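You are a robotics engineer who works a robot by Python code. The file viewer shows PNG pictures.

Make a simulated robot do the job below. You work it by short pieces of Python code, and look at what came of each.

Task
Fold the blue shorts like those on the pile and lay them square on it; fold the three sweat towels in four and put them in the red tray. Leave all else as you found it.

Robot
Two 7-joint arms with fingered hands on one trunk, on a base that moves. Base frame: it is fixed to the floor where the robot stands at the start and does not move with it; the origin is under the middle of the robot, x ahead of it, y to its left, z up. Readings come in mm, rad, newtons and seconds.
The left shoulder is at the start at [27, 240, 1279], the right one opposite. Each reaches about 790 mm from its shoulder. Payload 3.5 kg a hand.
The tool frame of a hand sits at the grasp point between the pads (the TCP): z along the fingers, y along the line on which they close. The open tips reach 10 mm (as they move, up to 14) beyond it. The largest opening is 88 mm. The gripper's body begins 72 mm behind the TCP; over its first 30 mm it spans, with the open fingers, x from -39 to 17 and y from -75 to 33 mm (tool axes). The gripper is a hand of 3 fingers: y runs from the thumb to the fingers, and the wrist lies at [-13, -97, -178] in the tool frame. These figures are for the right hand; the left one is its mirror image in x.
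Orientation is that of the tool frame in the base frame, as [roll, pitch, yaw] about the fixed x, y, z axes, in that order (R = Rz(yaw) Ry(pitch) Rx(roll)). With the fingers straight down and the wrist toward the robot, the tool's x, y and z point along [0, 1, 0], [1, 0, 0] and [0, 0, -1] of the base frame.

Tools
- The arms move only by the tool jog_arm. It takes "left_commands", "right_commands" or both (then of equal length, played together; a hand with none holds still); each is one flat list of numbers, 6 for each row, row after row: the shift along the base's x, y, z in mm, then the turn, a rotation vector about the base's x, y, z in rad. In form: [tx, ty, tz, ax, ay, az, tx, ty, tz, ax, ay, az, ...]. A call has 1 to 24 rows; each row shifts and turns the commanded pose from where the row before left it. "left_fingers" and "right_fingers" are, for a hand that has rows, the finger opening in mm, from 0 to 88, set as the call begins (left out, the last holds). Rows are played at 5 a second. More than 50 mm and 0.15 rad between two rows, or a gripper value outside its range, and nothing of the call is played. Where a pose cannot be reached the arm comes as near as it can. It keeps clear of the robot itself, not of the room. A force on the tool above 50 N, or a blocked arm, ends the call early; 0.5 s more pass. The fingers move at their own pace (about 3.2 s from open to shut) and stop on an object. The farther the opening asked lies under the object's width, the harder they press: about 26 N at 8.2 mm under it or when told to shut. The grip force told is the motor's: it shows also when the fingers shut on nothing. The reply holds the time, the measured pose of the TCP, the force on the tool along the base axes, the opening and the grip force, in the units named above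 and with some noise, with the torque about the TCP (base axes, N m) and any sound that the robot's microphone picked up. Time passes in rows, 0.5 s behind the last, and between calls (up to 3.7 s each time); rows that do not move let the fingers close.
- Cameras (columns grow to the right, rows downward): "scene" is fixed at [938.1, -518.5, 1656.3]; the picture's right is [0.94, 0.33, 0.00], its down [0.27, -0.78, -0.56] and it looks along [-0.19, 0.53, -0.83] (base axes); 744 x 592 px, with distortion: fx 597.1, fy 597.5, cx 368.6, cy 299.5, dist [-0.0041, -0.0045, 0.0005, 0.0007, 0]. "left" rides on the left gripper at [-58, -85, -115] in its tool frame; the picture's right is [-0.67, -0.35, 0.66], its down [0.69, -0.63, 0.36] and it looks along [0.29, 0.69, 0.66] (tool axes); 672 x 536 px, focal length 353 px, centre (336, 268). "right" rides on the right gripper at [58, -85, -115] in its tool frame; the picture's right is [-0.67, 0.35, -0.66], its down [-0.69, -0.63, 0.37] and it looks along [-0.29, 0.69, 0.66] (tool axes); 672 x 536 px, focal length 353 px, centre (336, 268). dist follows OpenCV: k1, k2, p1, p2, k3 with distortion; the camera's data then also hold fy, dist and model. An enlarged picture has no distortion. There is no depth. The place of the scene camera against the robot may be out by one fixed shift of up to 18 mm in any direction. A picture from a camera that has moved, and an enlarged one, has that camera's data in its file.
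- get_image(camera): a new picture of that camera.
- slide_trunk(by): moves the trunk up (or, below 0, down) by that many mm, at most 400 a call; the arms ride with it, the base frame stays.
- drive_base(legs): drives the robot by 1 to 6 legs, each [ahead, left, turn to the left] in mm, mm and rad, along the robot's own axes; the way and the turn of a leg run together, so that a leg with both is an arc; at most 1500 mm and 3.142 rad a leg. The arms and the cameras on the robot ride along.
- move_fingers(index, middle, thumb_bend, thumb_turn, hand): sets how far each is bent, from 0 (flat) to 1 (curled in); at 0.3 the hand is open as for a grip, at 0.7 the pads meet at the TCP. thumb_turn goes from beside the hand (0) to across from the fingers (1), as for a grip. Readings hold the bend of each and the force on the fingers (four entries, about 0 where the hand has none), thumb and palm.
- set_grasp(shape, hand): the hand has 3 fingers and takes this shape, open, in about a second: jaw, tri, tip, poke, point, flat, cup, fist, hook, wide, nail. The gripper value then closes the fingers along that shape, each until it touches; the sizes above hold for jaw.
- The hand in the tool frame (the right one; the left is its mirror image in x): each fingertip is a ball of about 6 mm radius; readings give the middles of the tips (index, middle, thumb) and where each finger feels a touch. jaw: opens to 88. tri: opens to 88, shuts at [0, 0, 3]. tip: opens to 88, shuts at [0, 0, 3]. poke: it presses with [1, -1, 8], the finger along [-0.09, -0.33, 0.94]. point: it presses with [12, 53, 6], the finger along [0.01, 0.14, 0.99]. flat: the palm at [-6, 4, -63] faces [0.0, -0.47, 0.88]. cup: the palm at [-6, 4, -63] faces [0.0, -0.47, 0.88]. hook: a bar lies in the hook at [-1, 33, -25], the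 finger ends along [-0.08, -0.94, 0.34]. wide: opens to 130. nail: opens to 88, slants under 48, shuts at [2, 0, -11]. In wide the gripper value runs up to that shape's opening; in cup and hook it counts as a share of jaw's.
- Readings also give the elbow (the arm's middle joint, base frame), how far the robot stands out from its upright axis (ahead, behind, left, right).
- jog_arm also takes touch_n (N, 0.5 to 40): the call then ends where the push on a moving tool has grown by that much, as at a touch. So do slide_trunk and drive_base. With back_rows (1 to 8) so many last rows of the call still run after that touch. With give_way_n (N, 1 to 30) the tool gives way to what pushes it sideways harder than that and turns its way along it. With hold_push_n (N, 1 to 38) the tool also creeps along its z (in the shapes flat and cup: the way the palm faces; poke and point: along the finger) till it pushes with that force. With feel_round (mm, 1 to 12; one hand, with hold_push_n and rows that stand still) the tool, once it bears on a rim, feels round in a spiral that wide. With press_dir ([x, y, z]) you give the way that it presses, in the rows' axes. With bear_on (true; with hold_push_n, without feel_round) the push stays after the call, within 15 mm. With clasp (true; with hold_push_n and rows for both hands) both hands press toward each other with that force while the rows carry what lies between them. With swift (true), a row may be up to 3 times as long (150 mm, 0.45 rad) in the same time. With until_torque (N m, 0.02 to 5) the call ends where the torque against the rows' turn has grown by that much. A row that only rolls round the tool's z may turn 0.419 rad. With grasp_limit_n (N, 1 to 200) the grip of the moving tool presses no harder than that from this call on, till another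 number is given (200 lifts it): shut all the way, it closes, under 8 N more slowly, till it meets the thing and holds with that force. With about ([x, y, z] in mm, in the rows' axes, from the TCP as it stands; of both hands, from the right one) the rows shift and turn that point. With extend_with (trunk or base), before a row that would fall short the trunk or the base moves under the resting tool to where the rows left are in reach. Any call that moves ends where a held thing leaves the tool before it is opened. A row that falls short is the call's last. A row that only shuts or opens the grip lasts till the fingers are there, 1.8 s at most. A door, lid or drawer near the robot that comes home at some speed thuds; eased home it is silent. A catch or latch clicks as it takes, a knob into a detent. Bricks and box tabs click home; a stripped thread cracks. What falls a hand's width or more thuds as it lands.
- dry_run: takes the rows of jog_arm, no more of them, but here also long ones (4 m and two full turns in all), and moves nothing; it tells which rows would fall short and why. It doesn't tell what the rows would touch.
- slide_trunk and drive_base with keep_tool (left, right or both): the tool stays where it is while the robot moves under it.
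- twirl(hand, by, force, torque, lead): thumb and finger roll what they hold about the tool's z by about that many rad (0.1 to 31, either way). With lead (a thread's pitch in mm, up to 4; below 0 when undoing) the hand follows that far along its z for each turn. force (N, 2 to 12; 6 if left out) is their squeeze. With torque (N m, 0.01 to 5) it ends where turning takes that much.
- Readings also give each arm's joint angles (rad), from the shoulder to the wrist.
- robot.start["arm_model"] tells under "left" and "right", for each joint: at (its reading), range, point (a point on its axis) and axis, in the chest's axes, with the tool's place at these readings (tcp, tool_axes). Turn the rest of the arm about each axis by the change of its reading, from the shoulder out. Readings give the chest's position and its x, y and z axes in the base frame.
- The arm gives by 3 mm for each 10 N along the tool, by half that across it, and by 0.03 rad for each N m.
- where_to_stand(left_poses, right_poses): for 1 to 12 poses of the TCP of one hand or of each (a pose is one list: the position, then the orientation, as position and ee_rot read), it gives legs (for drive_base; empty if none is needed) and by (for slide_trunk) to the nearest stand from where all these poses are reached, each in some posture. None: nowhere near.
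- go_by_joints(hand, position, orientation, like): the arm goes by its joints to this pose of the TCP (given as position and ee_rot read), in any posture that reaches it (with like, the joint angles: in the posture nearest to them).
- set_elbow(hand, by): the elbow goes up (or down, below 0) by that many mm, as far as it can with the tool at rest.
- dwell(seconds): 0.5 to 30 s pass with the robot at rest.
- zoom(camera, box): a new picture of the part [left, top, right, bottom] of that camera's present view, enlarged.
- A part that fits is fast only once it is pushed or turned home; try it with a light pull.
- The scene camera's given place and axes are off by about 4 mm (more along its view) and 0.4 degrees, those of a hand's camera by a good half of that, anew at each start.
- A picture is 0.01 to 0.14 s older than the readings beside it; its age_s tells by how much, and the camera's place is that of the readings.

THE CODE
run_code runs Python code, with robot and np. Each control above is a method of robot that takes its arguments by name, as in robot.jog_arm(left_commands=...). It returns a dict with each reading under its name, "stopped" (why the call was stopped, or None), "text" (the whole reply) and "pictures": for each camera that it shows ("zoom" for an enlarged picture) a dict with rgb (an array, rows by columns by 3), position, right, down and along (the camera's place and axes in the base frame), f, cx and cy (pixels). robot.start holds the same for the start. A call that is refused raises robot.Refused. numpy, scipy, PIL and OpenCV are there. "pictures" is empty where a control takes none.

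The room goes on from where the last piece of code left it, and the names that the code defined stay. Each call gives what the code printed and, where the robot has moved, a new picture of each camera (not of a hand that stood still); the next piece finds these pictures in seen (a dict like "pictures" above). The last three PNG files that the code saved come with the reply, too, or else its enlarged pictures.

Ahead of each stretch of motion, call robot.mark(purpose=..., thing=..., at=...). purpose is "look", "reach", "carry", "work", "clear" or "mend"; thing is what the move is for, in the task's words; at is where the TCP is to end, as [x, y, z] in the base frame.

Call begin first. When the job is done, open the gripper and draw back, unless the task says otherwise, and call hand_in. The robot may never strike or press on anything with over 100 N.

Request:
begin()

```text
The code runs in /workdir/runs/start0.
t: 0.0
left_position: [494.4, 264.7, 1029.0]
left_ee_rot: [-3.142, 0.002, 1.571]
left_ft_force: [0.0, 0.0, 0.0]
left_ft_torque: [0.0, 0.0, 0.0]
left_finger_gap: 87.6
left_grip_force: 0.1
left_shape: jaw
left_bend: [0.3, 0.3, 0.3, 0.97]
left_finger forces: [0.0, 0.0, 0.0, 0.1, 0.0, 0.0]
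left_fingertips: [[-5.5, 48.9, 1.8], [8.9, 50.1, 2.7], [0.1, -50.2, 0.6]]
left_joint angles: [0.447, 0.297, 0.059, 1.955, 0.976, -2.119, 0.895]
left_elbow: [176.0, 317.0, 1028.0]
right_position: [459.9, -112.0, 1042.7]
right_ee_rot: [-3.14, -0.002, 1.571]
right_ft_force: [0.0, 0.0, 0.0]
right_ft_torque: [0.0, 0.0, 0.0]
right_finger_gap: 87.6
right_grip_force: 0.1
right_shape: jaw
right_bend: [0.3, 0.3, 0.3, 0.97]
right_finger forces: [0.0, 0.0, 0.0, 0.0, 0.1, 0.1]
right_fingertips: [[4.7, 49.4, 2.1], [-9.0, 50.2, 2.8], [-0.4, -49.4, 1.2]]
right_joint angles: [0.466, -0.133, -0.15, 2.04, 0.628, -2.321, 1.038]
right_elbow: [168.0, -183.0, 1017.0]
trunk travel left (down, up): [-353.0, 102.0]
robot x, y, heading: [1.5, 2.4, -0.0]
stands out: [560.0, 230.0, 380.0, 310.0]
chest position: [-18.7, 0.8, 1277.8]
chest axes: [[0.9995, 0.0, -0.0311], [0.0, 1.0, -0.0006], [0.0311, 0.0006, 0.9995]]
at 0 s; pictures: scene, right, left
```

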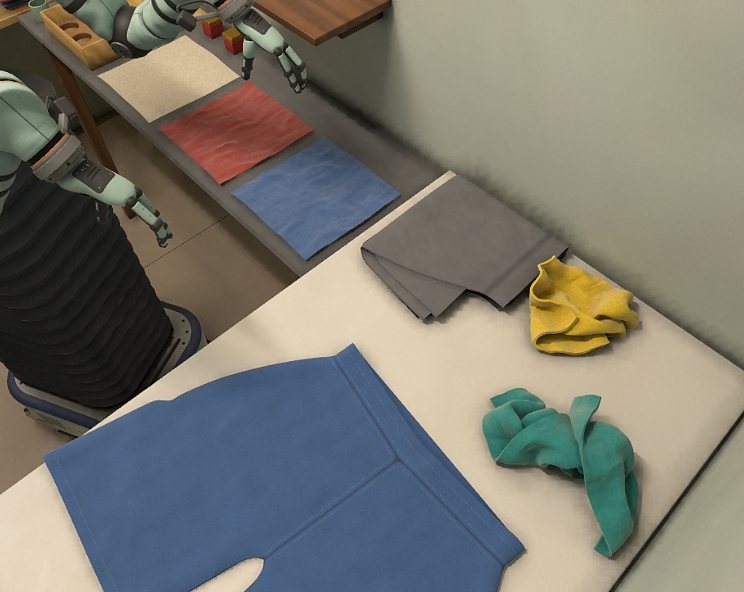

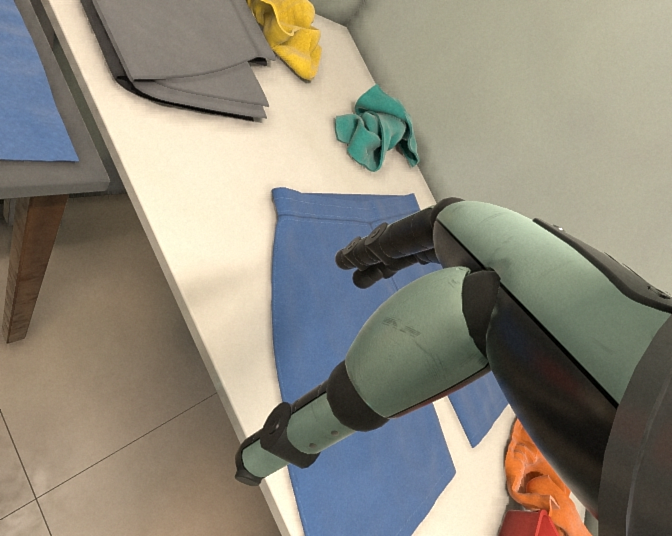

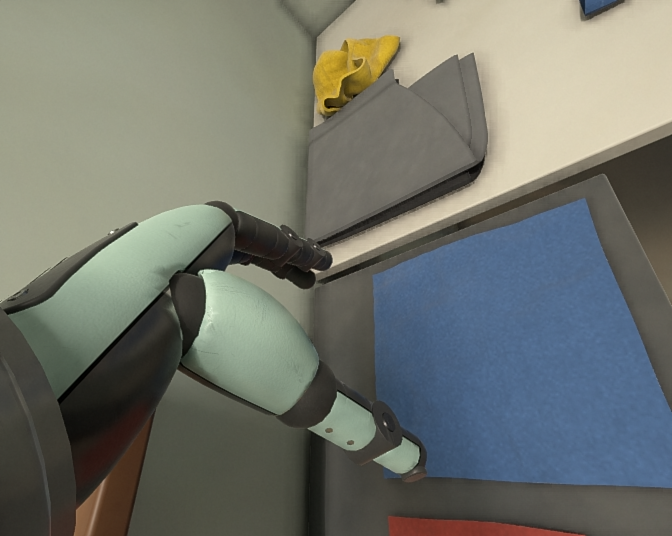

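```python
import numpy as np, cv2, json
from PIL import Image
s=robot.start
print(s.keys())
for k,p in s['pictures'].items():
    print(k,{a:(b if a!='rgb' else b.shape) for a,b in p.items()})
print(s['arm_model'])
for k,p in s['pictures'].items():
    Image.fromarray(p['rgb']).resize((p['rgb'].shape[1]*2,p['rgb'].shape[0]*2),Image.LANCZOS).save(f'start_{k}.png')
```

```text
dict_keys(['stopped', 'text', 't', 'left_position', 'left_ee_rot', 'left_ft_force', 'left_ft_torque', 'left_finger_gap', 'left_grip_force', 'left_shape', 'left_bend', 'left_finger forces', 'left_fingertips', 'left_joint angles', 'left_elbow', 'right_position', 'right_ee_rot', 'right_ft_force', 'right_ft_torque', 'right_finger_gap', 'right_grip_force', 'right_shape', 'right_bend', 'right_finger forces', 'right_fingertips', 'right_joint angles', 'right_elbow', 'trunk travel left (down, up)', 'robot x, y, heading', 'stands out', 'chest position', 'chest axes', 'pictures', 'arm_model'])
scene {'position': array([ 938.1, -518.5, 1656.3]), 'right': array([0.944, 0.33 , 0.   ]), 'down': array([ 0.2731, -0.7812, -0.5614]), 'along': array([-0.1853,  0.53  , -0.8275]), 'f': 597.1, 'cx': 368.6, 'cy': 299.5, 'fy': 597.5, 'dist': array([-0.0041, -0.0045,  0.0005,  0.0007,  0.    ]), 'model': 'radial', 'age_s': 0.09, 'rgb': (592, 744, 3)}
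right {'position': array([ 374.6,  -54. , 1157.9]), 'right': array([ 0.3477, -0.6715,  0.6542]), 'down': array([-0.6308, -0.6839, -0.3667]), 'along': array([ 0.6937, -0.2852, -0.6615]), 'f': 353.2, 'cx': 336.0, 'cy': 268.0, 'age_s': 0.081, 'rgb': (536, 672, 3)}
left {'position': array([ 408.3,  206.9, 1144.3]), 'right': array([-0.3488, -0.6701, -0.6552]), 'down': array([-0.6287,  0.6857, -0.3666]), 'along': array([ 0.695 ,  0.2841, -0.6605]), 'f': 353.2, 'cx': 336.0, 'cy': 268.0, 'age_s': 0.101, 'rgb': (536, 672, 3)}
{'left': {'at': [0.44611, 0.29723, 0.05986, 1.95529, 0.97564, -2.1197, 0.895], 'range': [[-1.15192, 2.96706], [-0.40143, 2.56563], [-2.56563, 2.56563], [0.03491, 2.51327], [-2.86234, 2.86234], [-2.86234, 2.86234], [-3.00197, 3.00197]], 'point': [[37.4, 172.2, 1.3], [46.0, 239.0, 3.2], [85.1, 262.9, -74.7], [202.4, 316.6, -243.9], [285.2, 307.9, -196.2], [415.8, 276.0, -55.7], [450.3, 276.0, -98.6]], 'axis': [[0.0006, -0.9551, -0.2961], [0.9013, -0.1277, 0.4139], [-0.4331, -0.2645, 0.8617], [0.0534, -0.9618, -0.2684], [-0.6717, 0.1643, -0.7224], [-0.8399, -0.5416, -0.0347], [-0.6275, -0.0002, 0.7786]], 'slides': [False, False, False, False, False, False, False], 'tcp': [518.4, 263.3, -230.3], 'tool_axes': [[0.0001, 1.0, 0.0003], [0.9995, -0.0001, 0.0326], [0.0326, 0.0003, -0.9995]]}, 'right': {'at': [0.4667, -0.13212, -0.14975, 2.03994, 0.62762, -2.32042, 1.03899], 'range': [[-1.15192, 2.96706], [-0.40143, 2.56563], [-2.56563, 2.56563], [0.03491, 2.51327], [-2.86234, 2.86234], [-2.86234, 2.86234], [-3.00197, 3.00197]], 'point': [[37.4, -173.8, 1.0], [46.4, -240.6, 3.0], [83.5, -226.1, -78.0], [194.6, -184.1, -254.5], [269.1, -160.4, -198.9], [381.1, -126.5, -43.6], [415.5, -126.4, -86.5]], 'axis': [[-0.0006, -0.9555, 0.2949], [-0.8922, -0.1327, -0.4318], [0.4104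, 0.161, -0.8976], [0.3197, -0.9472, -0.0238], [0.5761, 0.1744, 0.7985], [0.8948, -0.4399, 0.0769], [0.6268, 0.0018, -0.7792]], 'slides': [False, False, False, False, False, False, False], 'tcp': [483.5, -113.4, -218.3], 'tool_axes': [[0.0007, 1.0, 0.0028], [0.9995, -0.0007, 0.0316], [0.0317, 0.0028, -0.9995]]}}
at 0 s; pictures: start_scene.png, start_right.png, start_left.png
```

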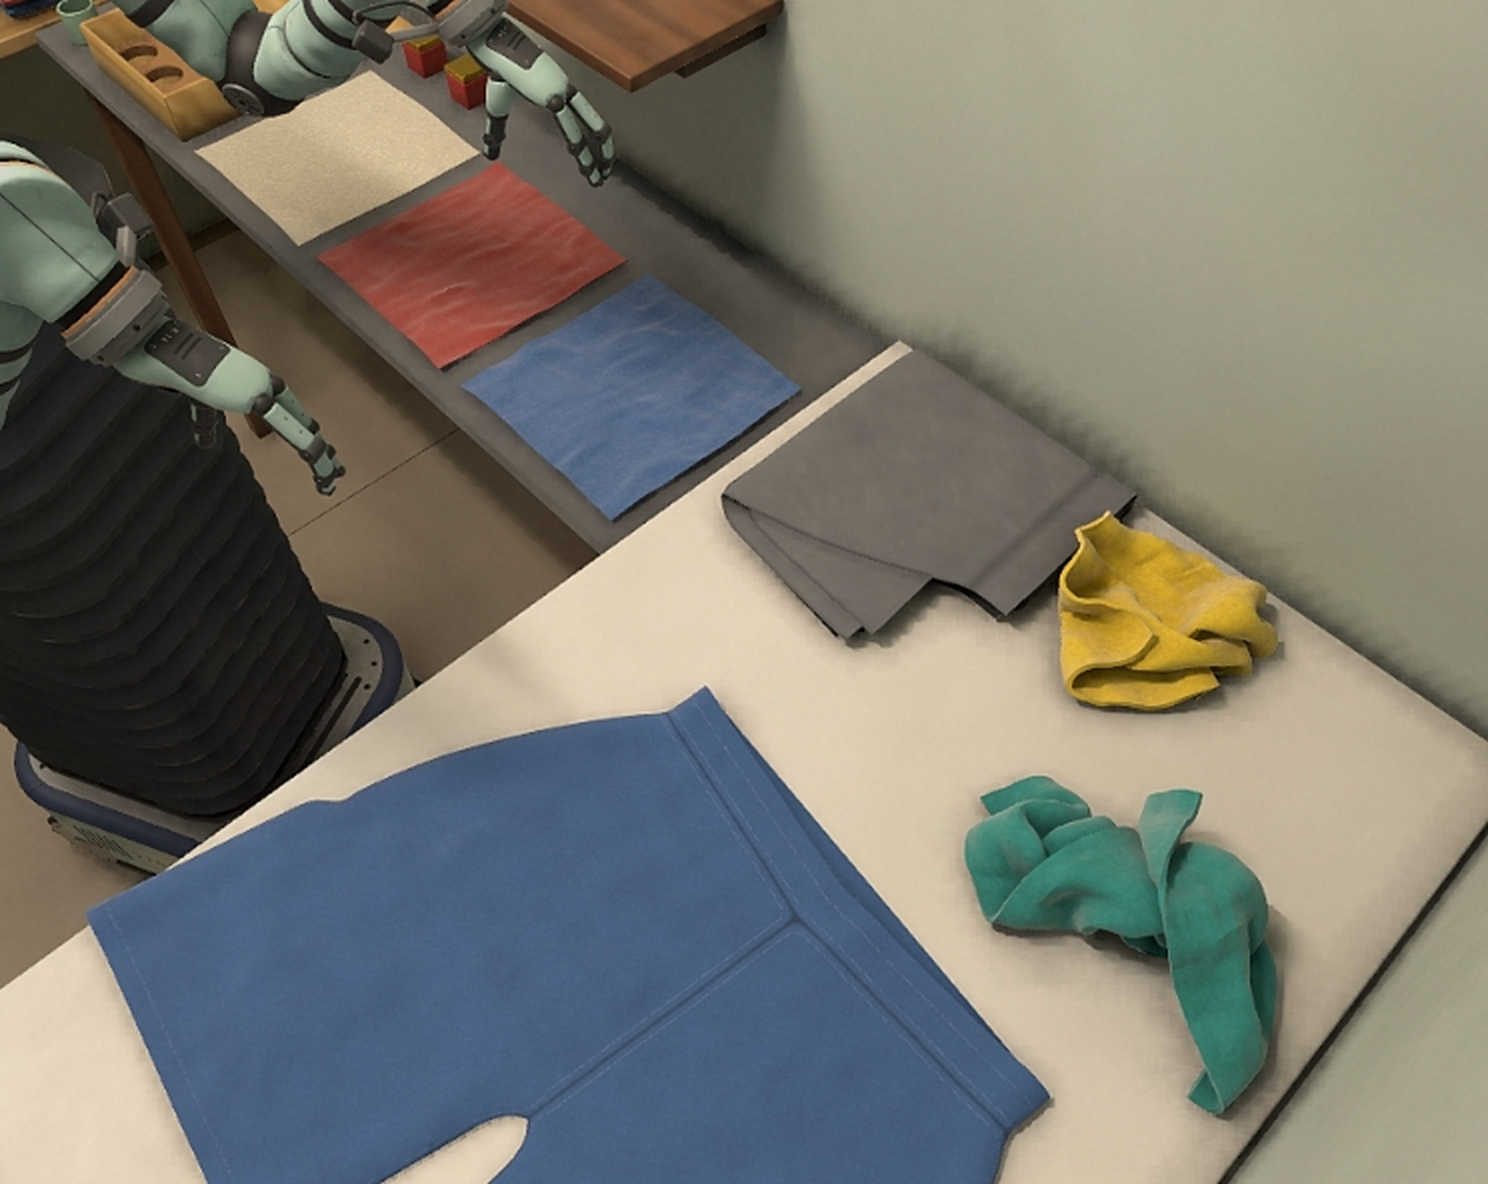

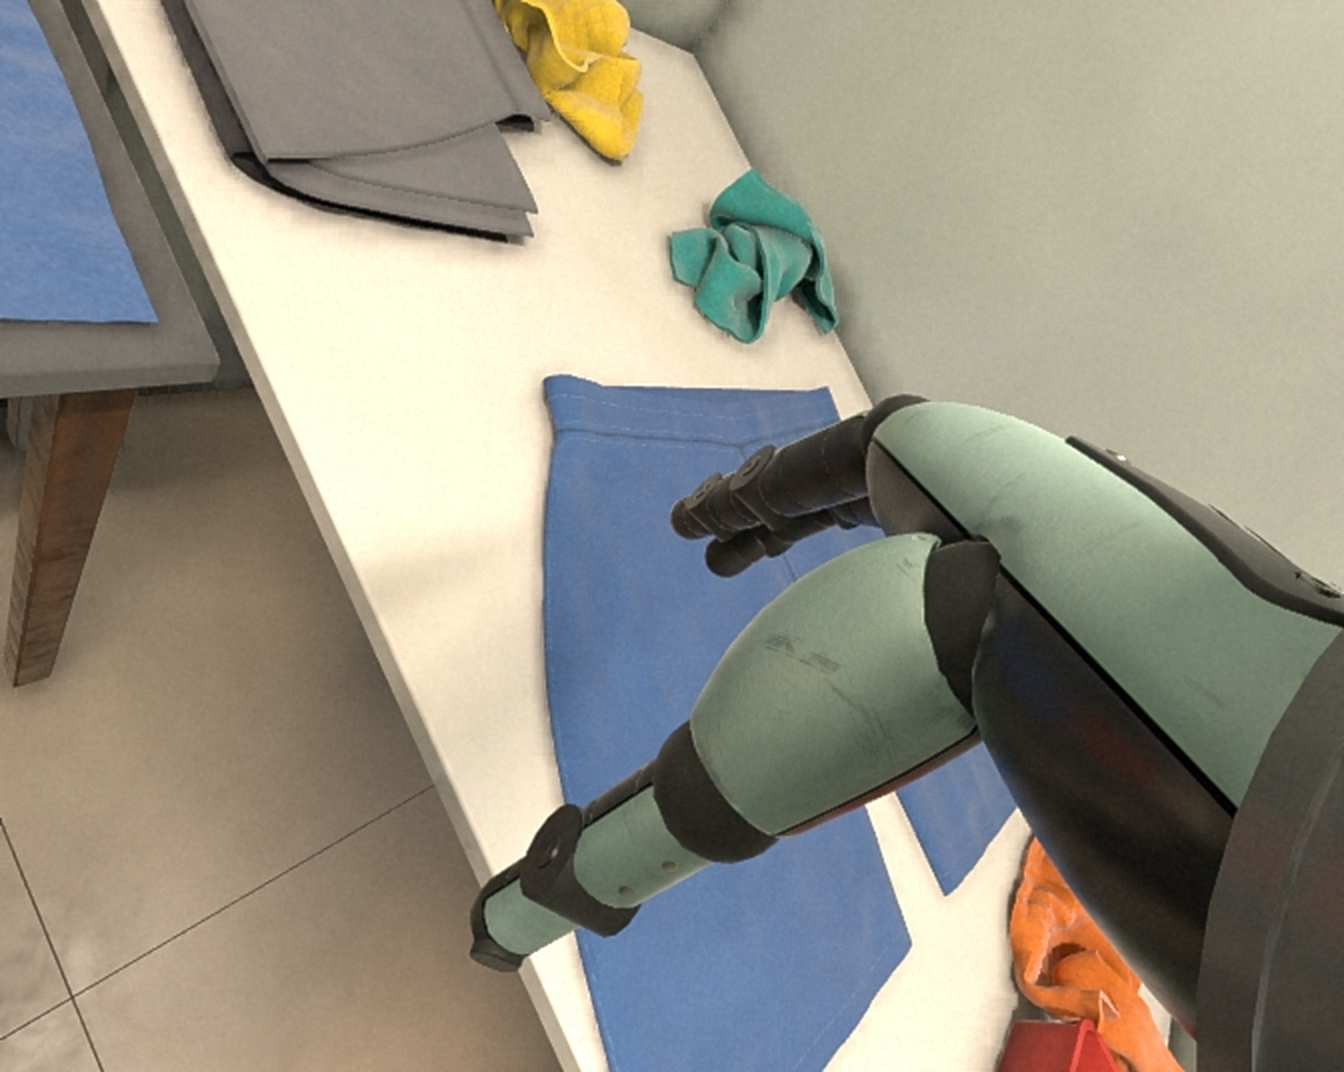

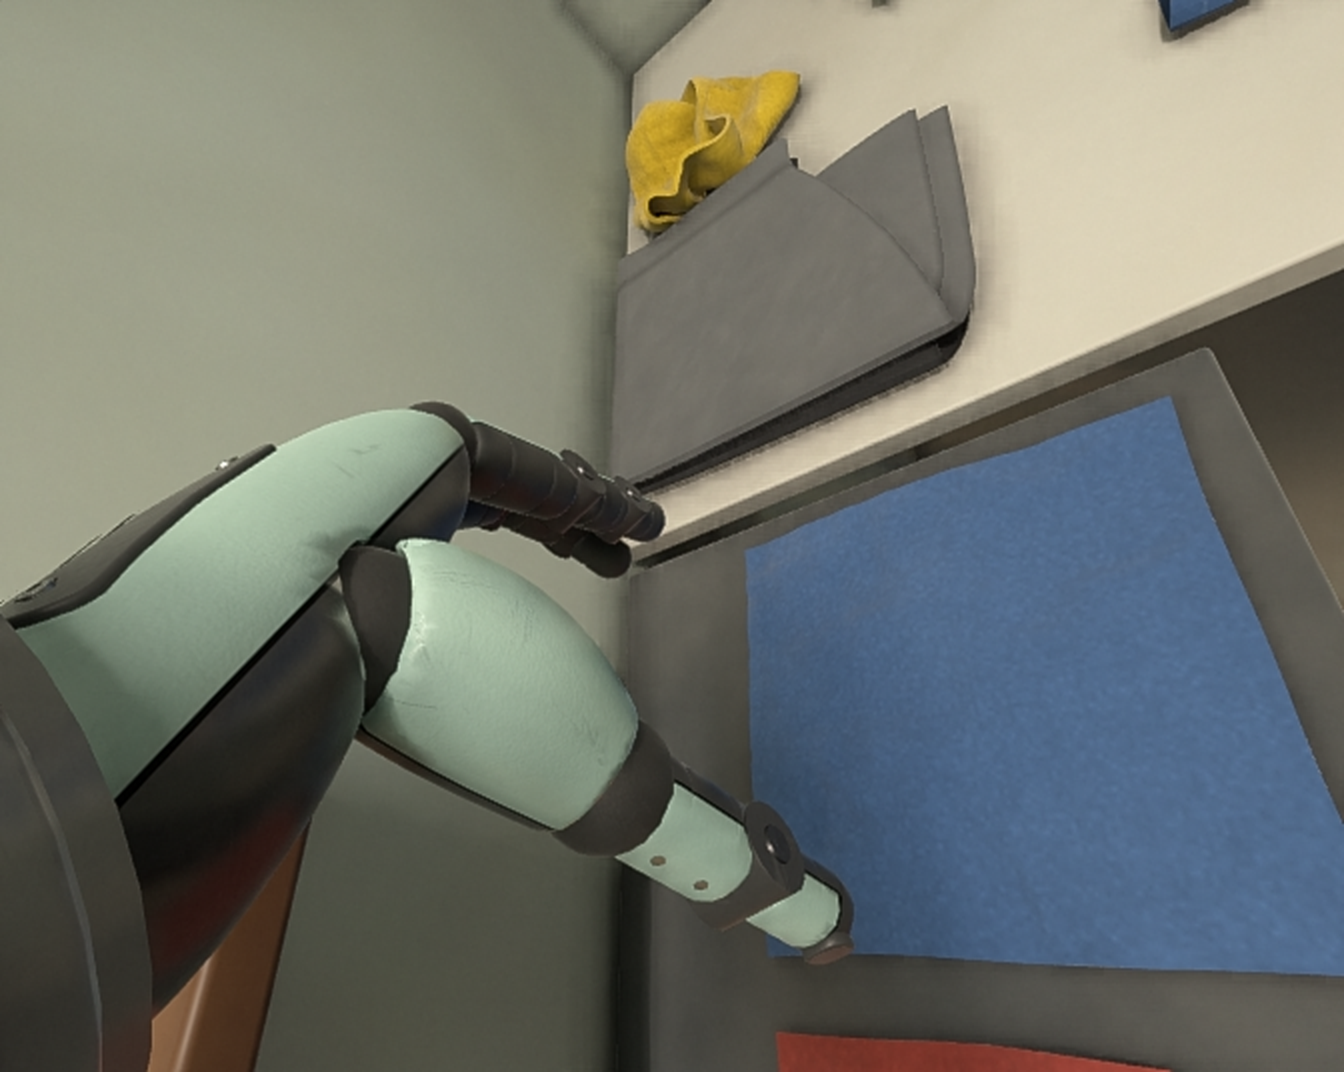

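```python
def save(p,name,scale=1):
    im=Image.fromarray(p['rgb'])
    if scale!=1: im=im.resize((int(im.width*scale),int(im.height*scale)),Image.LANCZOS)
    im.save(name)
z1=robot.zoom(camera='scene',box=[340,150,600,350])
print(z1['text']); 
print({a:(b if a!='rgb' else b.shape) for a,b in z1['pictures']['zoom'].items()})
z2=robot.zoom(camera='scene',box=[0,0,420,290])
z3=robot.zoom(camera='right',box=[420,370,630,536])
save(z1['pictures']['zoom'],'z1.png',1.5);save(z2['pictures']['zoom'],'z2.png',1.5);save(z3['pictures']['zoom'],'z3.png',1.5)
```

```text
2.86 times; it has an f, cx and cy of its own
{'position': array([ 938.1, -518.5, 1656.3]), 'right': array([0.944, 0.33 , 0.   ]), 'down': array([ 0.2731, -0.7812, -0.5614]), 'along': array([-0.1853,  0.53  , -0.8275]), 'f': 1707.7, 'cx': 81.9, 'cy': 436.7, 'age_s': 0.09, 'rgb': (590, 744, 3)}
at 0 s; pictures: z1.png, z2.png, z3.png
```

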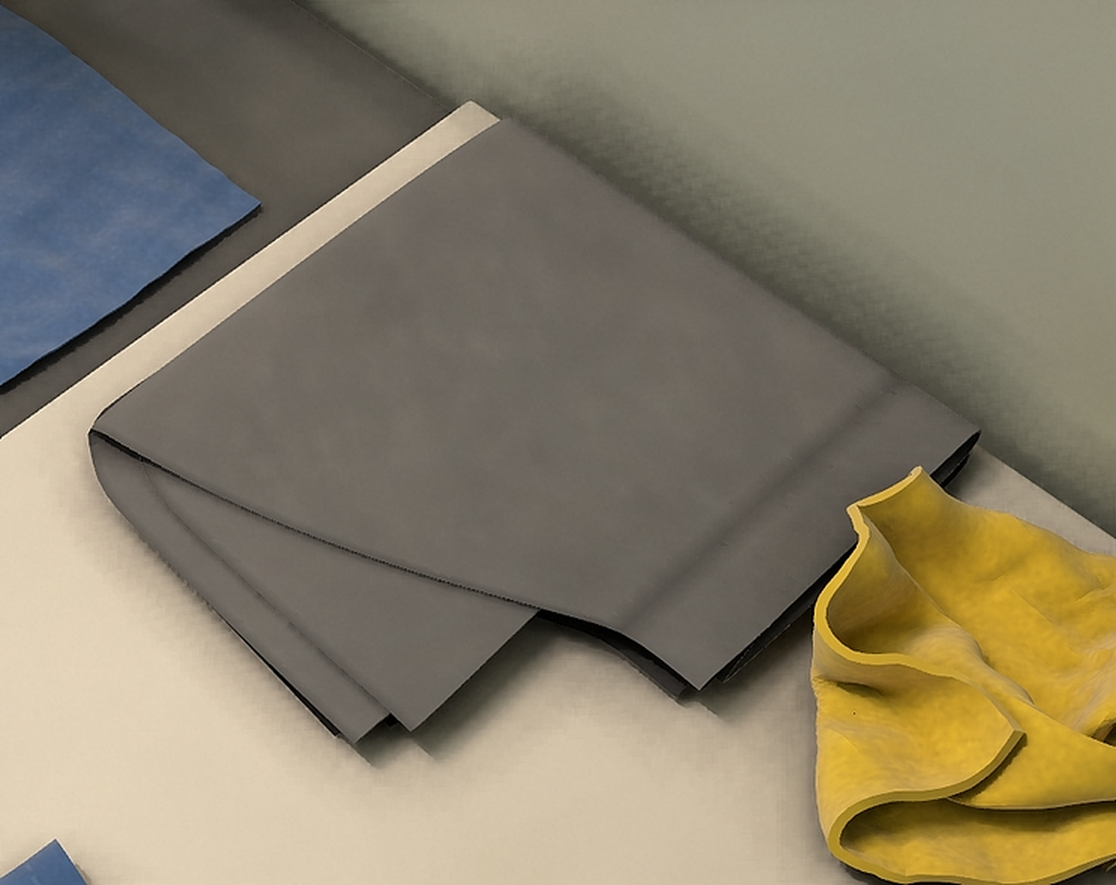

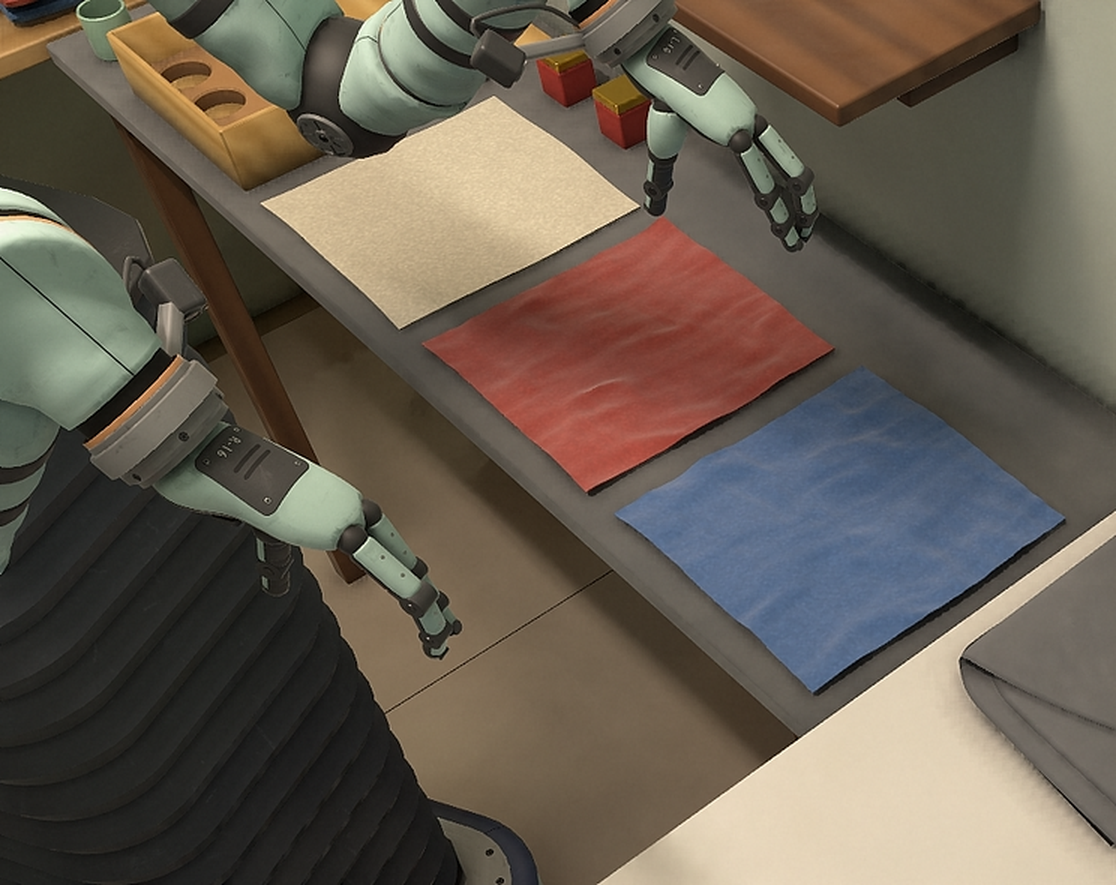

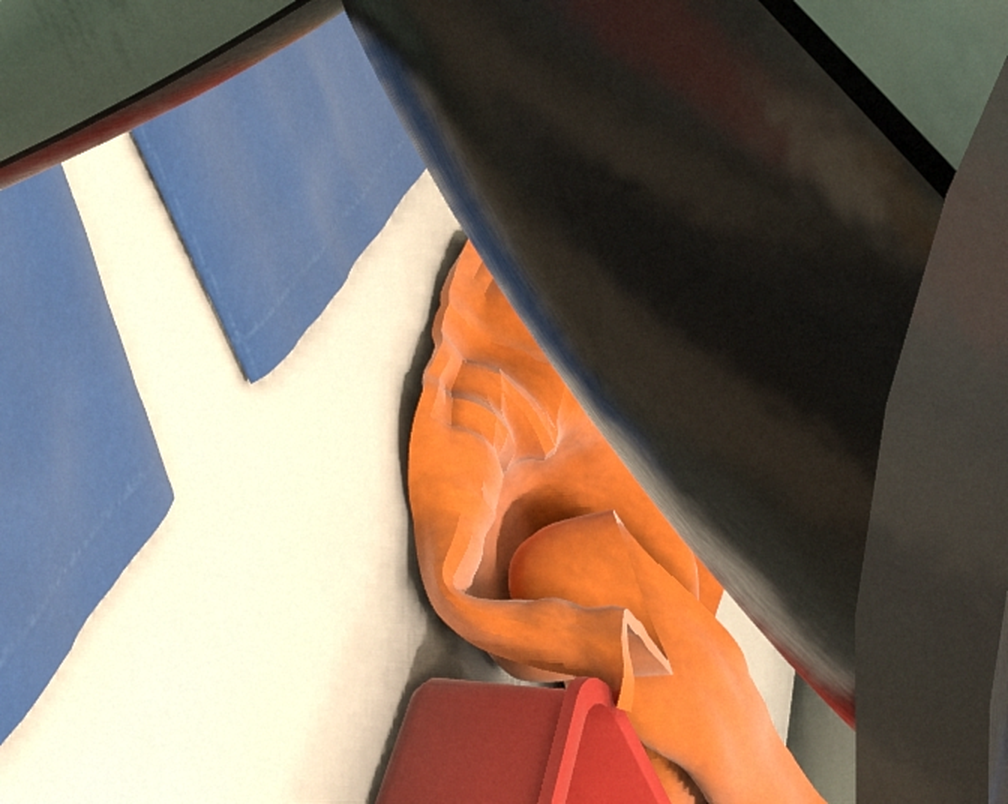

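```python
def ray(p,uv):
    u,v=uv
    fy=p.get('fy',p['f'])
    if 'dist' in p:
        K=np.array([[p['f'],0,p['cx']],[0,fy,p['cy']],[0,0,1]])
        x,y=cv2.undistortPoints(np.array([[[u,v]]],float),K,np.array(p['dist'],float))[0,0]
    else:
        x,y=(u-p['cx'])/p['f'],(v-p['cy'])/fy
    d=np.array(p['right'])*x+np.array(p['down'])*y+np.array(p['along'])
    return np.array(p['position'],float),d/np.linalg.norm(d)
def onz(p,uv,z):
    o,d=ray(p,uv); return o+d*(z-o[2])/d[2]
def tri(*obs):
    A=np.zeros((3,3));b=np.zeros(3);R=[]
    for p,uv in obs:
        o,d=ray(p,uv);M=np.eye(3)-np.outer(d,d);A+=M;b+=M@o;R.append((o,M))
    X=np.linalg.solve(A,b)
    return X.round(1),[round(float(np.linalg.norm(M@(X-o))),1) for o,M in R]
def proj(p,X):
    X=np.asarray(X,float);D=X-np.array(p['position'])
    zc=D@np.array(p['along']);x=D@np.array(p['right'])/zc;y=D@np.array(p['down'])/zc
    if 'dist' in p:
        k1,k2,p1,p2,k3=p['dist'];r2=x*x+y*y;f=1+k1*r2+k2*r2*r2+k3*r2**3
        x,y=x*f+2*p1*x*y+p2*(r2+2*x*x),y*f+p1*(r2+2*y*y)+2*p2*x*y
    u=p['f']*x+p['cx'];v=p.get('fy',p['f'])*y+p['cy']
    u=np.where(zc>1,u,-1e4);v=np.where(zc>1,v,-1e4)
    return np.stack([u,v],-1)
def ortho(p,z,xr,yr,s=1.0,grid=50):
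    # picture: up = +x, left = +y
    H=int((xr[1]-xr[0])*s);W=int((yr[1]-yr[0])*s)
    xs=xr[1]-np.arange(H)/s;ys=yr[1]-np.arange(W)/s
    X=np.stack([*np.meshgrid(xs,ys,indexing='ij'),np.full((H,W),z)],-1)
    uv=proj(p,X).astype(np.float32)
    im=cv2.remap(p['rgb'],uv[...,0],uv[...,1],cv2.INTER_CUBIC)
    im=np.ascontiguousarray(im)
    if grid:
        ov=im.copy()
        for x in range(int(np.ceil(xr[0]/grid))*grid,int(xr[1])+1,grid):
            r=int((xr[1]-x)*s);cv2.line(ov,(0,r),(W,r),(255,255,255) if x%100 else (0,255,255),1)
        for y in range(int(np.ceil(yr[0]/grid))*grid,int(yr[1])+1,grid):
            c=int((yr[1]-y)*s);cv2.line(ov,(c,0),(c,H),(255,255,255) if y%100 else (0,255,255),1)
        im=cv2.addWeighted(ov,0.25,im,0.75,0)
        for x in range(int(np.ceil(xr[0]/100))*100,int(xr[1])+1,100):
            cv2.putText(im,str(x),(2,int((xr[1]-x)*s)+4),0,0.45,(255,0,255),1)
        for y in range(int(np.ceil(yr[0]/100))*100,int(yr[1])+1,100):
            cv2.putText(im,str(y),(int((yr[1]-y)*s)-14,12),0,0.45,(255,0,255),1)
    return im
def sv(im,name): Image.fromarray(im).save(name)
P=s['pictures'];S0,R0,L0=P['scene'],P['right'],P['left']
print('waist near',tri((S0,(353.5,343.5)),(R0,(273,189)),(L0,(585,16))))
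print('waist far',tri((S0,(525.5,550)),(R0,(414.5,193.5))))
print('blue towel c1',tri((S0,(306.5,259.5)),(R0,(79,161)),(L0,(585.5,198.5))))
print('blue towel c2',tri((S0,(400.5,195.5)),(L0,(373,275))))
print('blue towel c3',tri((S0,(324,138)),(L0,(384.5,478))))
print('red towel c2',tri((S0,(313.5,130.5)),(L0,(388.5,516))))
print('pile hem',tri((S0,(432.5,317)),(R0,(269,105.5)),(L0,(457,55))))
print('pile hem2',tri((S0,(424,320.5)),(R0,(267,118)),(L0,(473,53))))
print('pile waist',tri((S0,(503,309)),(R0,(275,60)),(L0,(393,69.5))))
print('pile fold',tri((S0,(361,248)),(R0,(116,77)),(L0,(484,159))))
print('table far corner',tri((R0,(347,27)),(L0,(317,37))))
print('table near corner',tri((S0,(450,170)),(L0,(316,276))))
print('bench corner',tri((R0,(109,182)),(L0,(604,174))))
```

```text
waist near (array([757.2, -61. , 809.1]), [5.8, 3.2, 3.8])
waist far (array([1080.8, -285. ,  813. ]), [4.4, 4.4])
blue towel c1 (array([604.9,  93.7, 780.8]), [4.5, 3.0, 1.6])
blue towel c2 (array([721. , 312.5, 779.8]), [7.9, 7.9])
blue towel c3 (array([508.4, 428. , 773.7]), [7.9, 7.9])
red towel c2 (array([477.8, 441.3, 774.9]), [7.3, 7.3])
pile hem (array([866.9,  28.1, 822.3]), [10.0, 4.6, 6.1])
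pile hem2 (array([853.4,  17.3, 815.6]), [6.5, 3.0, 3.7])
pile waist (array([972.9,  82.7, 821.9]), [9.4, 4.0, 5.6])
pile fold (array([696.8, 130. , 818.4]), [8.7, 12.3, 6.6])
table far corner (array([1410.7,   92.6,  800.9]), [0.1, 0.1])
table near corner (array([796.6, 393.4, 793.1]), [1.1, 1.1])
bench corner (array([614.7,  66.1, 777. ]), [0.6, 0.6])
at 0 s; pictures: none, as the robot has not moved
```

```python
from scipy.optimize import least_squares
from scipy.spatial.transform import Rotation as Rot
def adj(p,dp,rv):
    q=dict(p);R=Rot.from_rotvec(rv).as_matrix()
    q['position']=np.array(p['position'])+dp
    for k in('right','down','along'):q[k]=R@np.array(p[k])
    return q
obs=[[('S',(353.5,343.5)),('R',(273,189)),('L',(585,16))],
[('S',(525.5,550)),('R',(414.5,193.5))],
[('S',(306.5,259.5)),('R',(79,161)),('L',(585.5,198.5))],
[('S',(400.5,195.5)),('L',(373,275))],
[('S',(324,138)),('L',(384.5,478))],
[('S',(313.5,130.5)),('L',(388.5,516))],
[('S',(432.5,317)),('R',(269,105.5)),('L',(457,55))],
[('S',(424,320.5)),('R',(267,118)),('L',(473,53))],
[('S',(503,309)),('R',(275,60)),('L',(393,69.5))],
[('R',(347,27)),('L',(317,37))],
[('R',(109,182)),('L',(604,174))]]
def cams(x): return {'S':adj(S0,x[0:3],x[3:6]),'R':adj(R0,x[6:9],x[9:12]),'L':adj(L0,x[12:15],x[15:18])}
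X0=np.array([tri(*[({'S':S0,'R':R0,'L':L0}[c],uv) for c,uv in o])[0] for o in obs])
def res(x):
    C=cams(x);X=x[18:].reshape(-1,3);r=[]
    for o,Xi in zip(obs,X):
        for c,uv in o:r+=list((proj(C[c],Xi)-uv)/0.8)
    r+=list(x[0:3]/11)+list(x[3:6]/0.007)+list(x[6:9]/2.5)+list(x[9:12]/0.004)+list(x[12:15]/2.5)+list(x[15:18]/0.004)
    return np.array(r)
sol=least_squares(res,np.r_[np.zeros(18),X0.ravel()])
print(sol.x[:18].round(4));print(sol.x[18:].reshape(-1,3).round(1));print(np.round(sol.fun,1))
C=cams(sol.x)
sv(ortho(C['S'],803,(-300,1500),(-900,1200),0.6),'o1.png')
sv(ortho(C['R'],803,(200,1500),(-1200,500),0.7),'o2.png')
```

```text
[ 2.32050e+00 -7.97600e-01  1.47633e+01  5.60000e-03 -6.00000e-04
  4.60000e-03  6.79800e-01  1.78020e+00 -1.26180e+00  2.70000e-03
  4.00000e-04 -1.50000e-03 -7.99700e-01 -1.73900e+00  4.99300e-01
 -3.90000e-03  7.00000e-04 -4.00000e-04]
[[ 752.7  -57.1  815. ]
 [1083.3 -279.8  811.9]
 [ 600.1   94.7  791.5]
 [ 716.3  312.4  791.8]
 [ 506.1  420.6  793.5]
 [ 476.3  431.7  796.4]
 [ 863.1   31.4  827.7]
 [ 848.9   20.   821.5]
 [ 969.8   85.3  826.9]
 [1392.2   90.9  806.7]
 [ 609.5   65.7  785.3]]
[ 0.4  0.3 -1.2  0.1 -0.1 -0.7 -0.   0.  -0.  -0.  -0.9  0.7 -0.2 -0.
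 -0.5 -0.2  0.  -0.   0.  -0.   0.3 -0.3  0.2 -0.   0.  -0.   0.  -0.
  1.3 -1.2 -0.5  0.6  0.8 -0.4 -0.9  0.6  0.4 -0.2 -0.6  0.3 -0.2 -0.1
  0.5  0.1 -0.1  0.4  0.1 -0.1  0.1  0.1  0.5 -0.5  0.4  0.6  0.2 -0.1
  1.3  0.8 -0.1  0.7  0.3  0.7 -0.5  0.7  0.1 -0.4 -0.3 -0.7  0.2 -1.
  0.2 -0.1]
at 0 s; pictures: o1.png, o2.png
```

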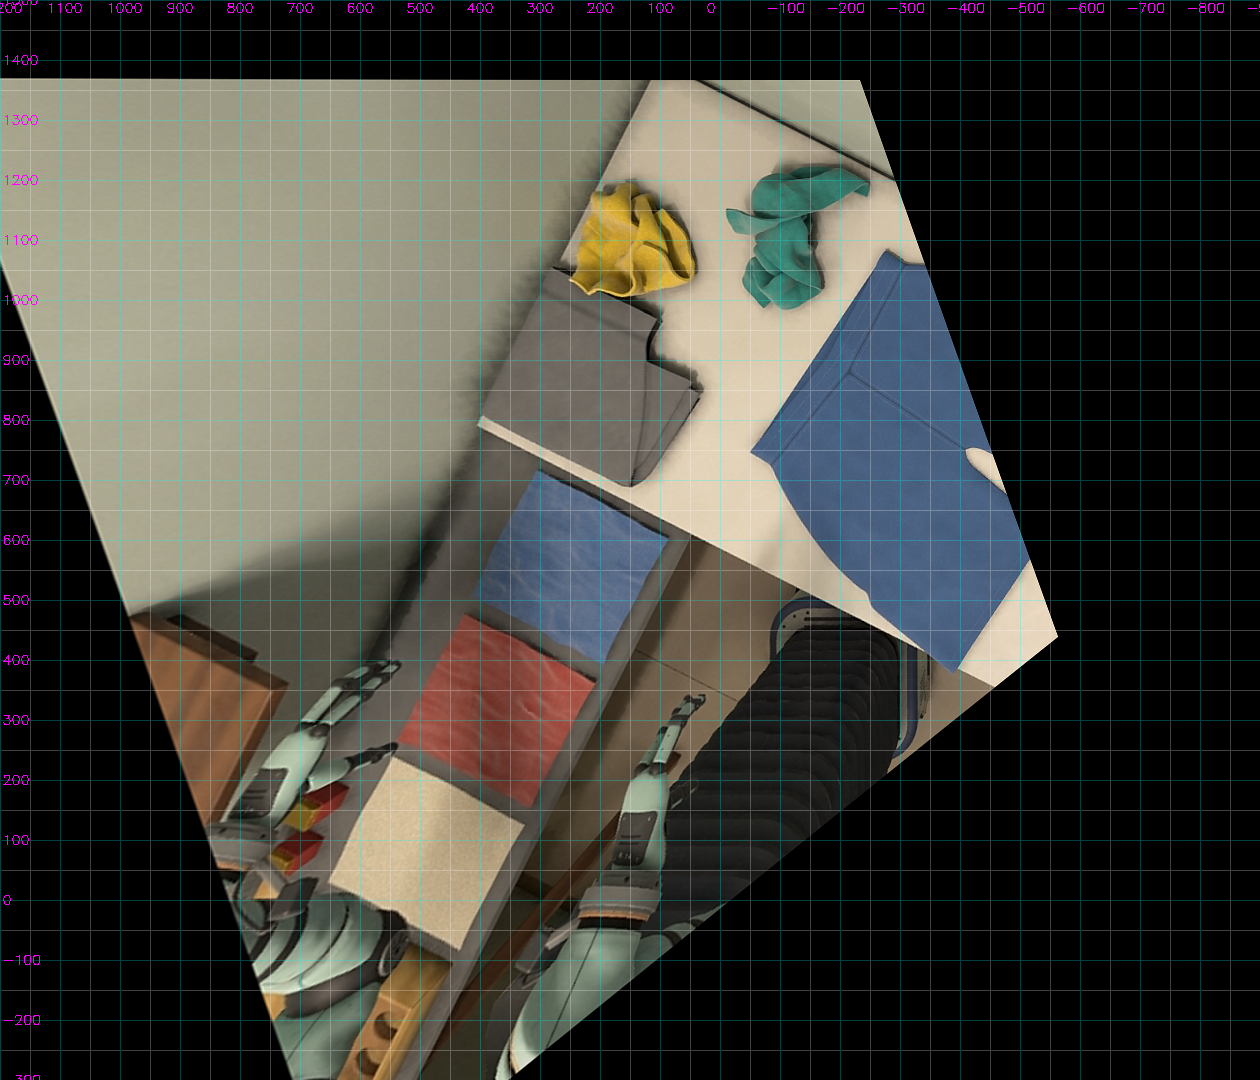

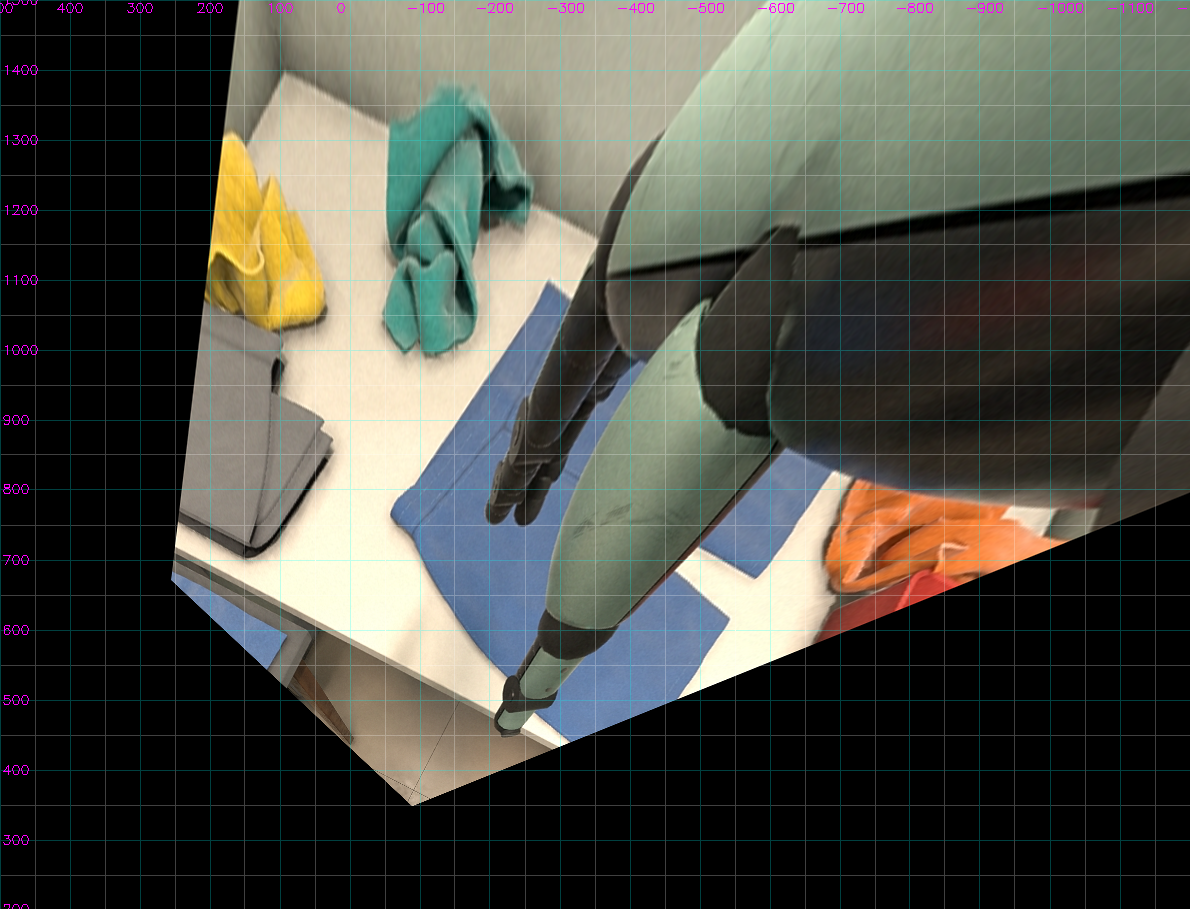

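```python
a=onz(C['S'],(450,170),808);b=onz(C['S'],(0,494.5),808);c=onz(C['S'],(300,277),808)
print(a,b,c,np.degrees(np.arctan2(*(a-b)[:2])))
TH=-np.arctan2(*(a-b)[:2])
RT=Rot.from_euler('z',TH).as_matrix()  # table->base
def T2B(p): return RT@np.asarray(p,float)
def B2T(p): return RT.T@np.asarray(p,float)
def camT(p):
    q=dict(p)
    for k in('position','right','down','along'):q[k]=RT.T@np.array(p[k],float)
    return q
print(B2T(a),B2T(b))
for X in sol.x[18:].reshape(-1,3):print(B2T(X).round(1))
sv(ortho(camT(C['S']),812,(450,1250),(-450,780),1.1),'o1.png')
sv(ortho(camT(C['R']),812,(450,1250),(-650,580),1.1),'o2.png')
sv(ortho(camT(C['S']),792,(-500,600),(250,800),1.1),'o3.png')
```

```text
[794.25846282 400.41465866 808.        ] [ 359.36709365 -457.65850471  808.        ] [611.79044928  44.07401969 808.        ] 26.876948360595197
[527.44444536 716.22675299 808.        ] [ 527.44444536 -245.76080238  808.        ]
[697.2 289.3 815. ]
[1092.8  240.1  811.9]
[492.5 355.7 791.5]
[497.7 602.5 791.8]
[261.3 603.9 793.5]
[229.7 600.4 796.4]
[755.7 418.2 827.7]
[748.1 401.7 821.5]
[826.5 514.5 826.9]
[1200.7  710.5  806.7]
[514.  334.2 785.3]
at 0 s; pictures: o1.png, o2.png, o3.png
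```

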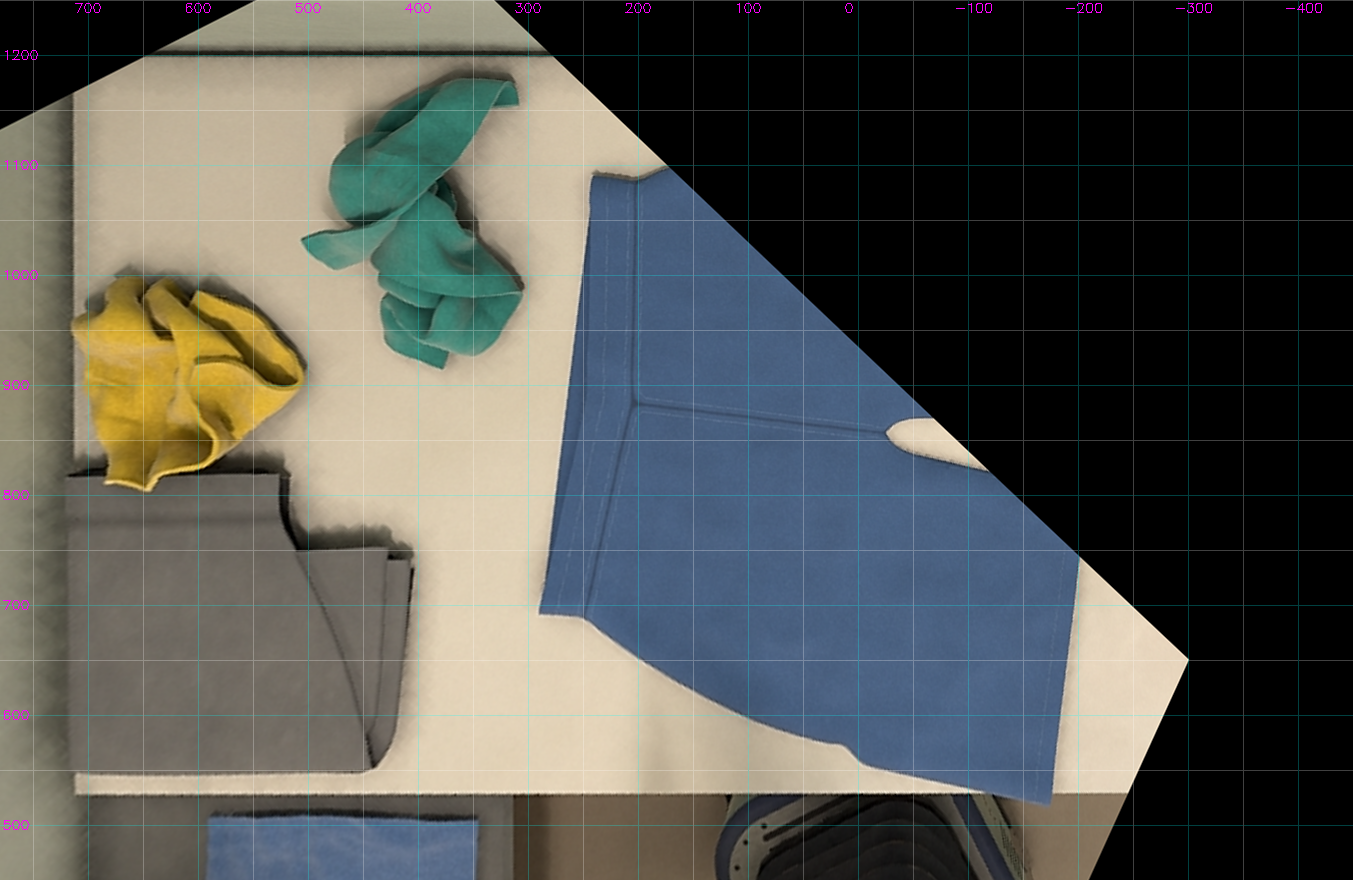

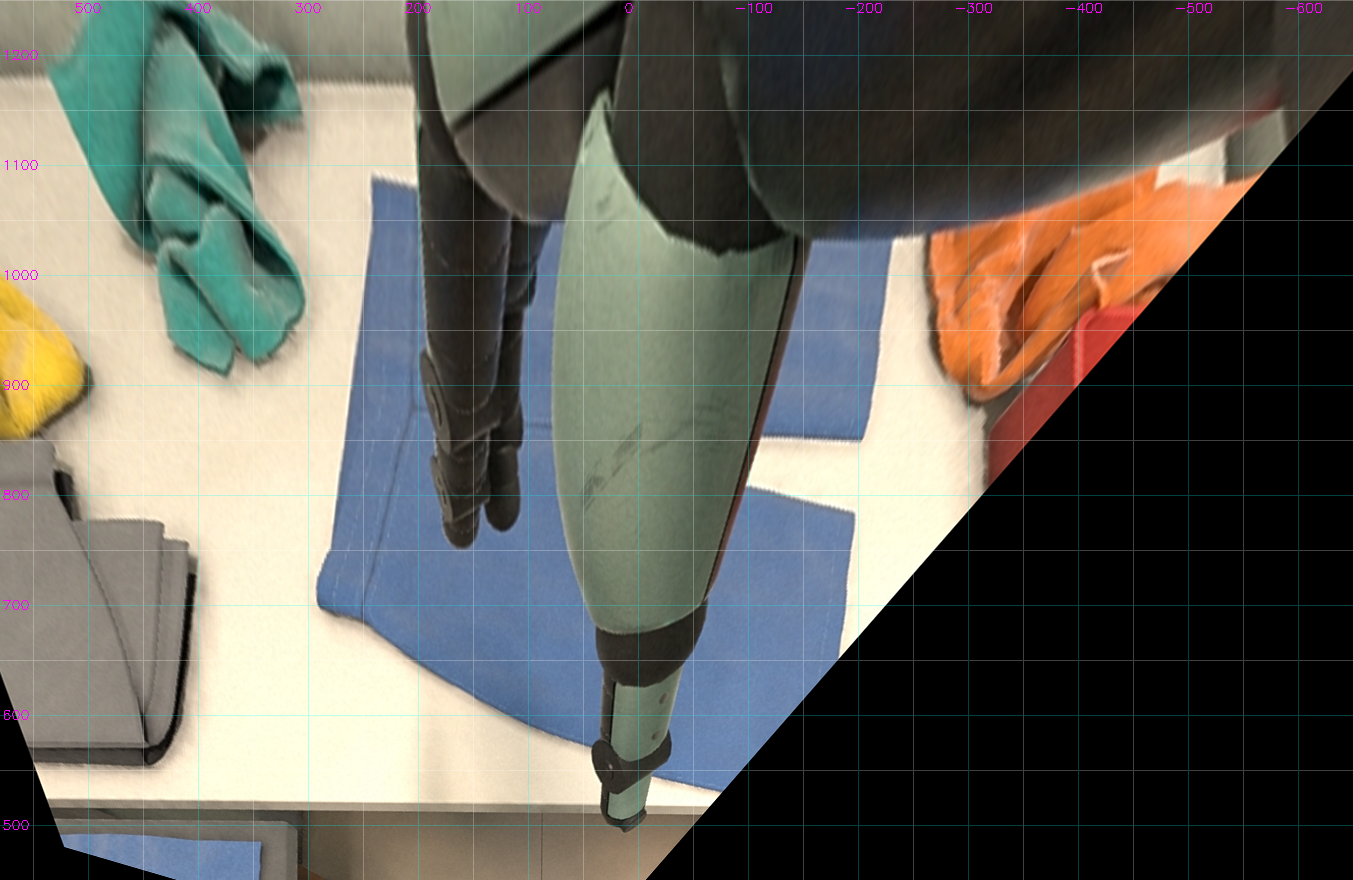

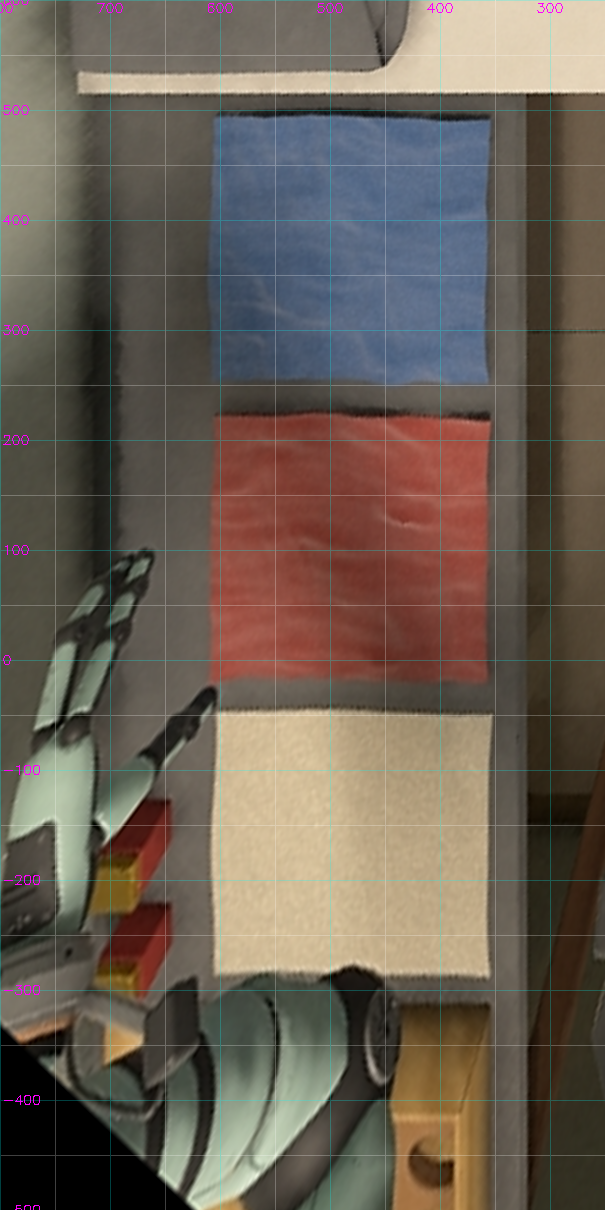

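```python
R0tool=np.array([[0,1,0],[1,0,0],[0,0,-1]],float).T
def Rtool(yaw=0,pitch=0,roll=0):
    # table axes, degrees. yaw: heading of thumb->fingers; pitch>0: fingers point ahead; roll>0: fingers point to the left
    return Rot.from_euler('z',yaw,degrees=True).as_matrix()@Rot.from_euler('y',-pitch,degrees=True).as_matrix()@Rot.from_euler('x',roll,degrees=True).as_matrix()@R0tool
def poseB(pT,RTl): return [float(x) for x in T2B(pT)]+[float(x) for x in Rot.from_matrix(RT@RTl).as_euler('xyz')]
print(Rtool(0,20,0)[:,2],Rtool(0,0,20)[:,2])
def wts(L,R):
    kw={}
    if L:kw['left_poses']=[poseB(*x) for x in L]
    if R:kw['right_poses']=[poseB(*x) for x in R]
    r=robot.where_to_stand(**kw)
    return r['text']
for pit in(0,20,40):
    print(pit,wts([((1080,230,820),Rtool(0,pit))],[((1140,-230,820),Rtool(0,pit))]))
    print(pit,wts([((700,270,820),Rtool(0,0)),((1080,230,820),Rtool(0,pit))],[((540,-160,820),Rtool(0,0)),((1140,-230,820),Rtool(0,pit))]))
print(wts([((820,670,1100),Rtool(0,0,20)),((560,670,845),Rtool(0,0,20))],[((820,440,1100),Rtool(0,0,20)),((560,440,845),Rtool(0,0,20))]))
```

```text
[ 0.34202014  0.         -0.93969262] [ 0.          0.34202014 -0.93969262]
0 legs: [[375.0, -225.0, 0.0], [0.0, 0.0, -0.262]]
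by: -200.0
0 legs: None
by: None
20 legs: [[375.0, -225.0, 0.0], [0.0, 0.0, -0.262]]
by: -200.0
20 legs: None
by: None
40 legs: [[300.0, -150.0, 0.0], [0.0, 0.0, -0.262]]
by: -300.0
40 legs: None
by: None
legs: None
by: None
at 0 s; pictures: scene
```

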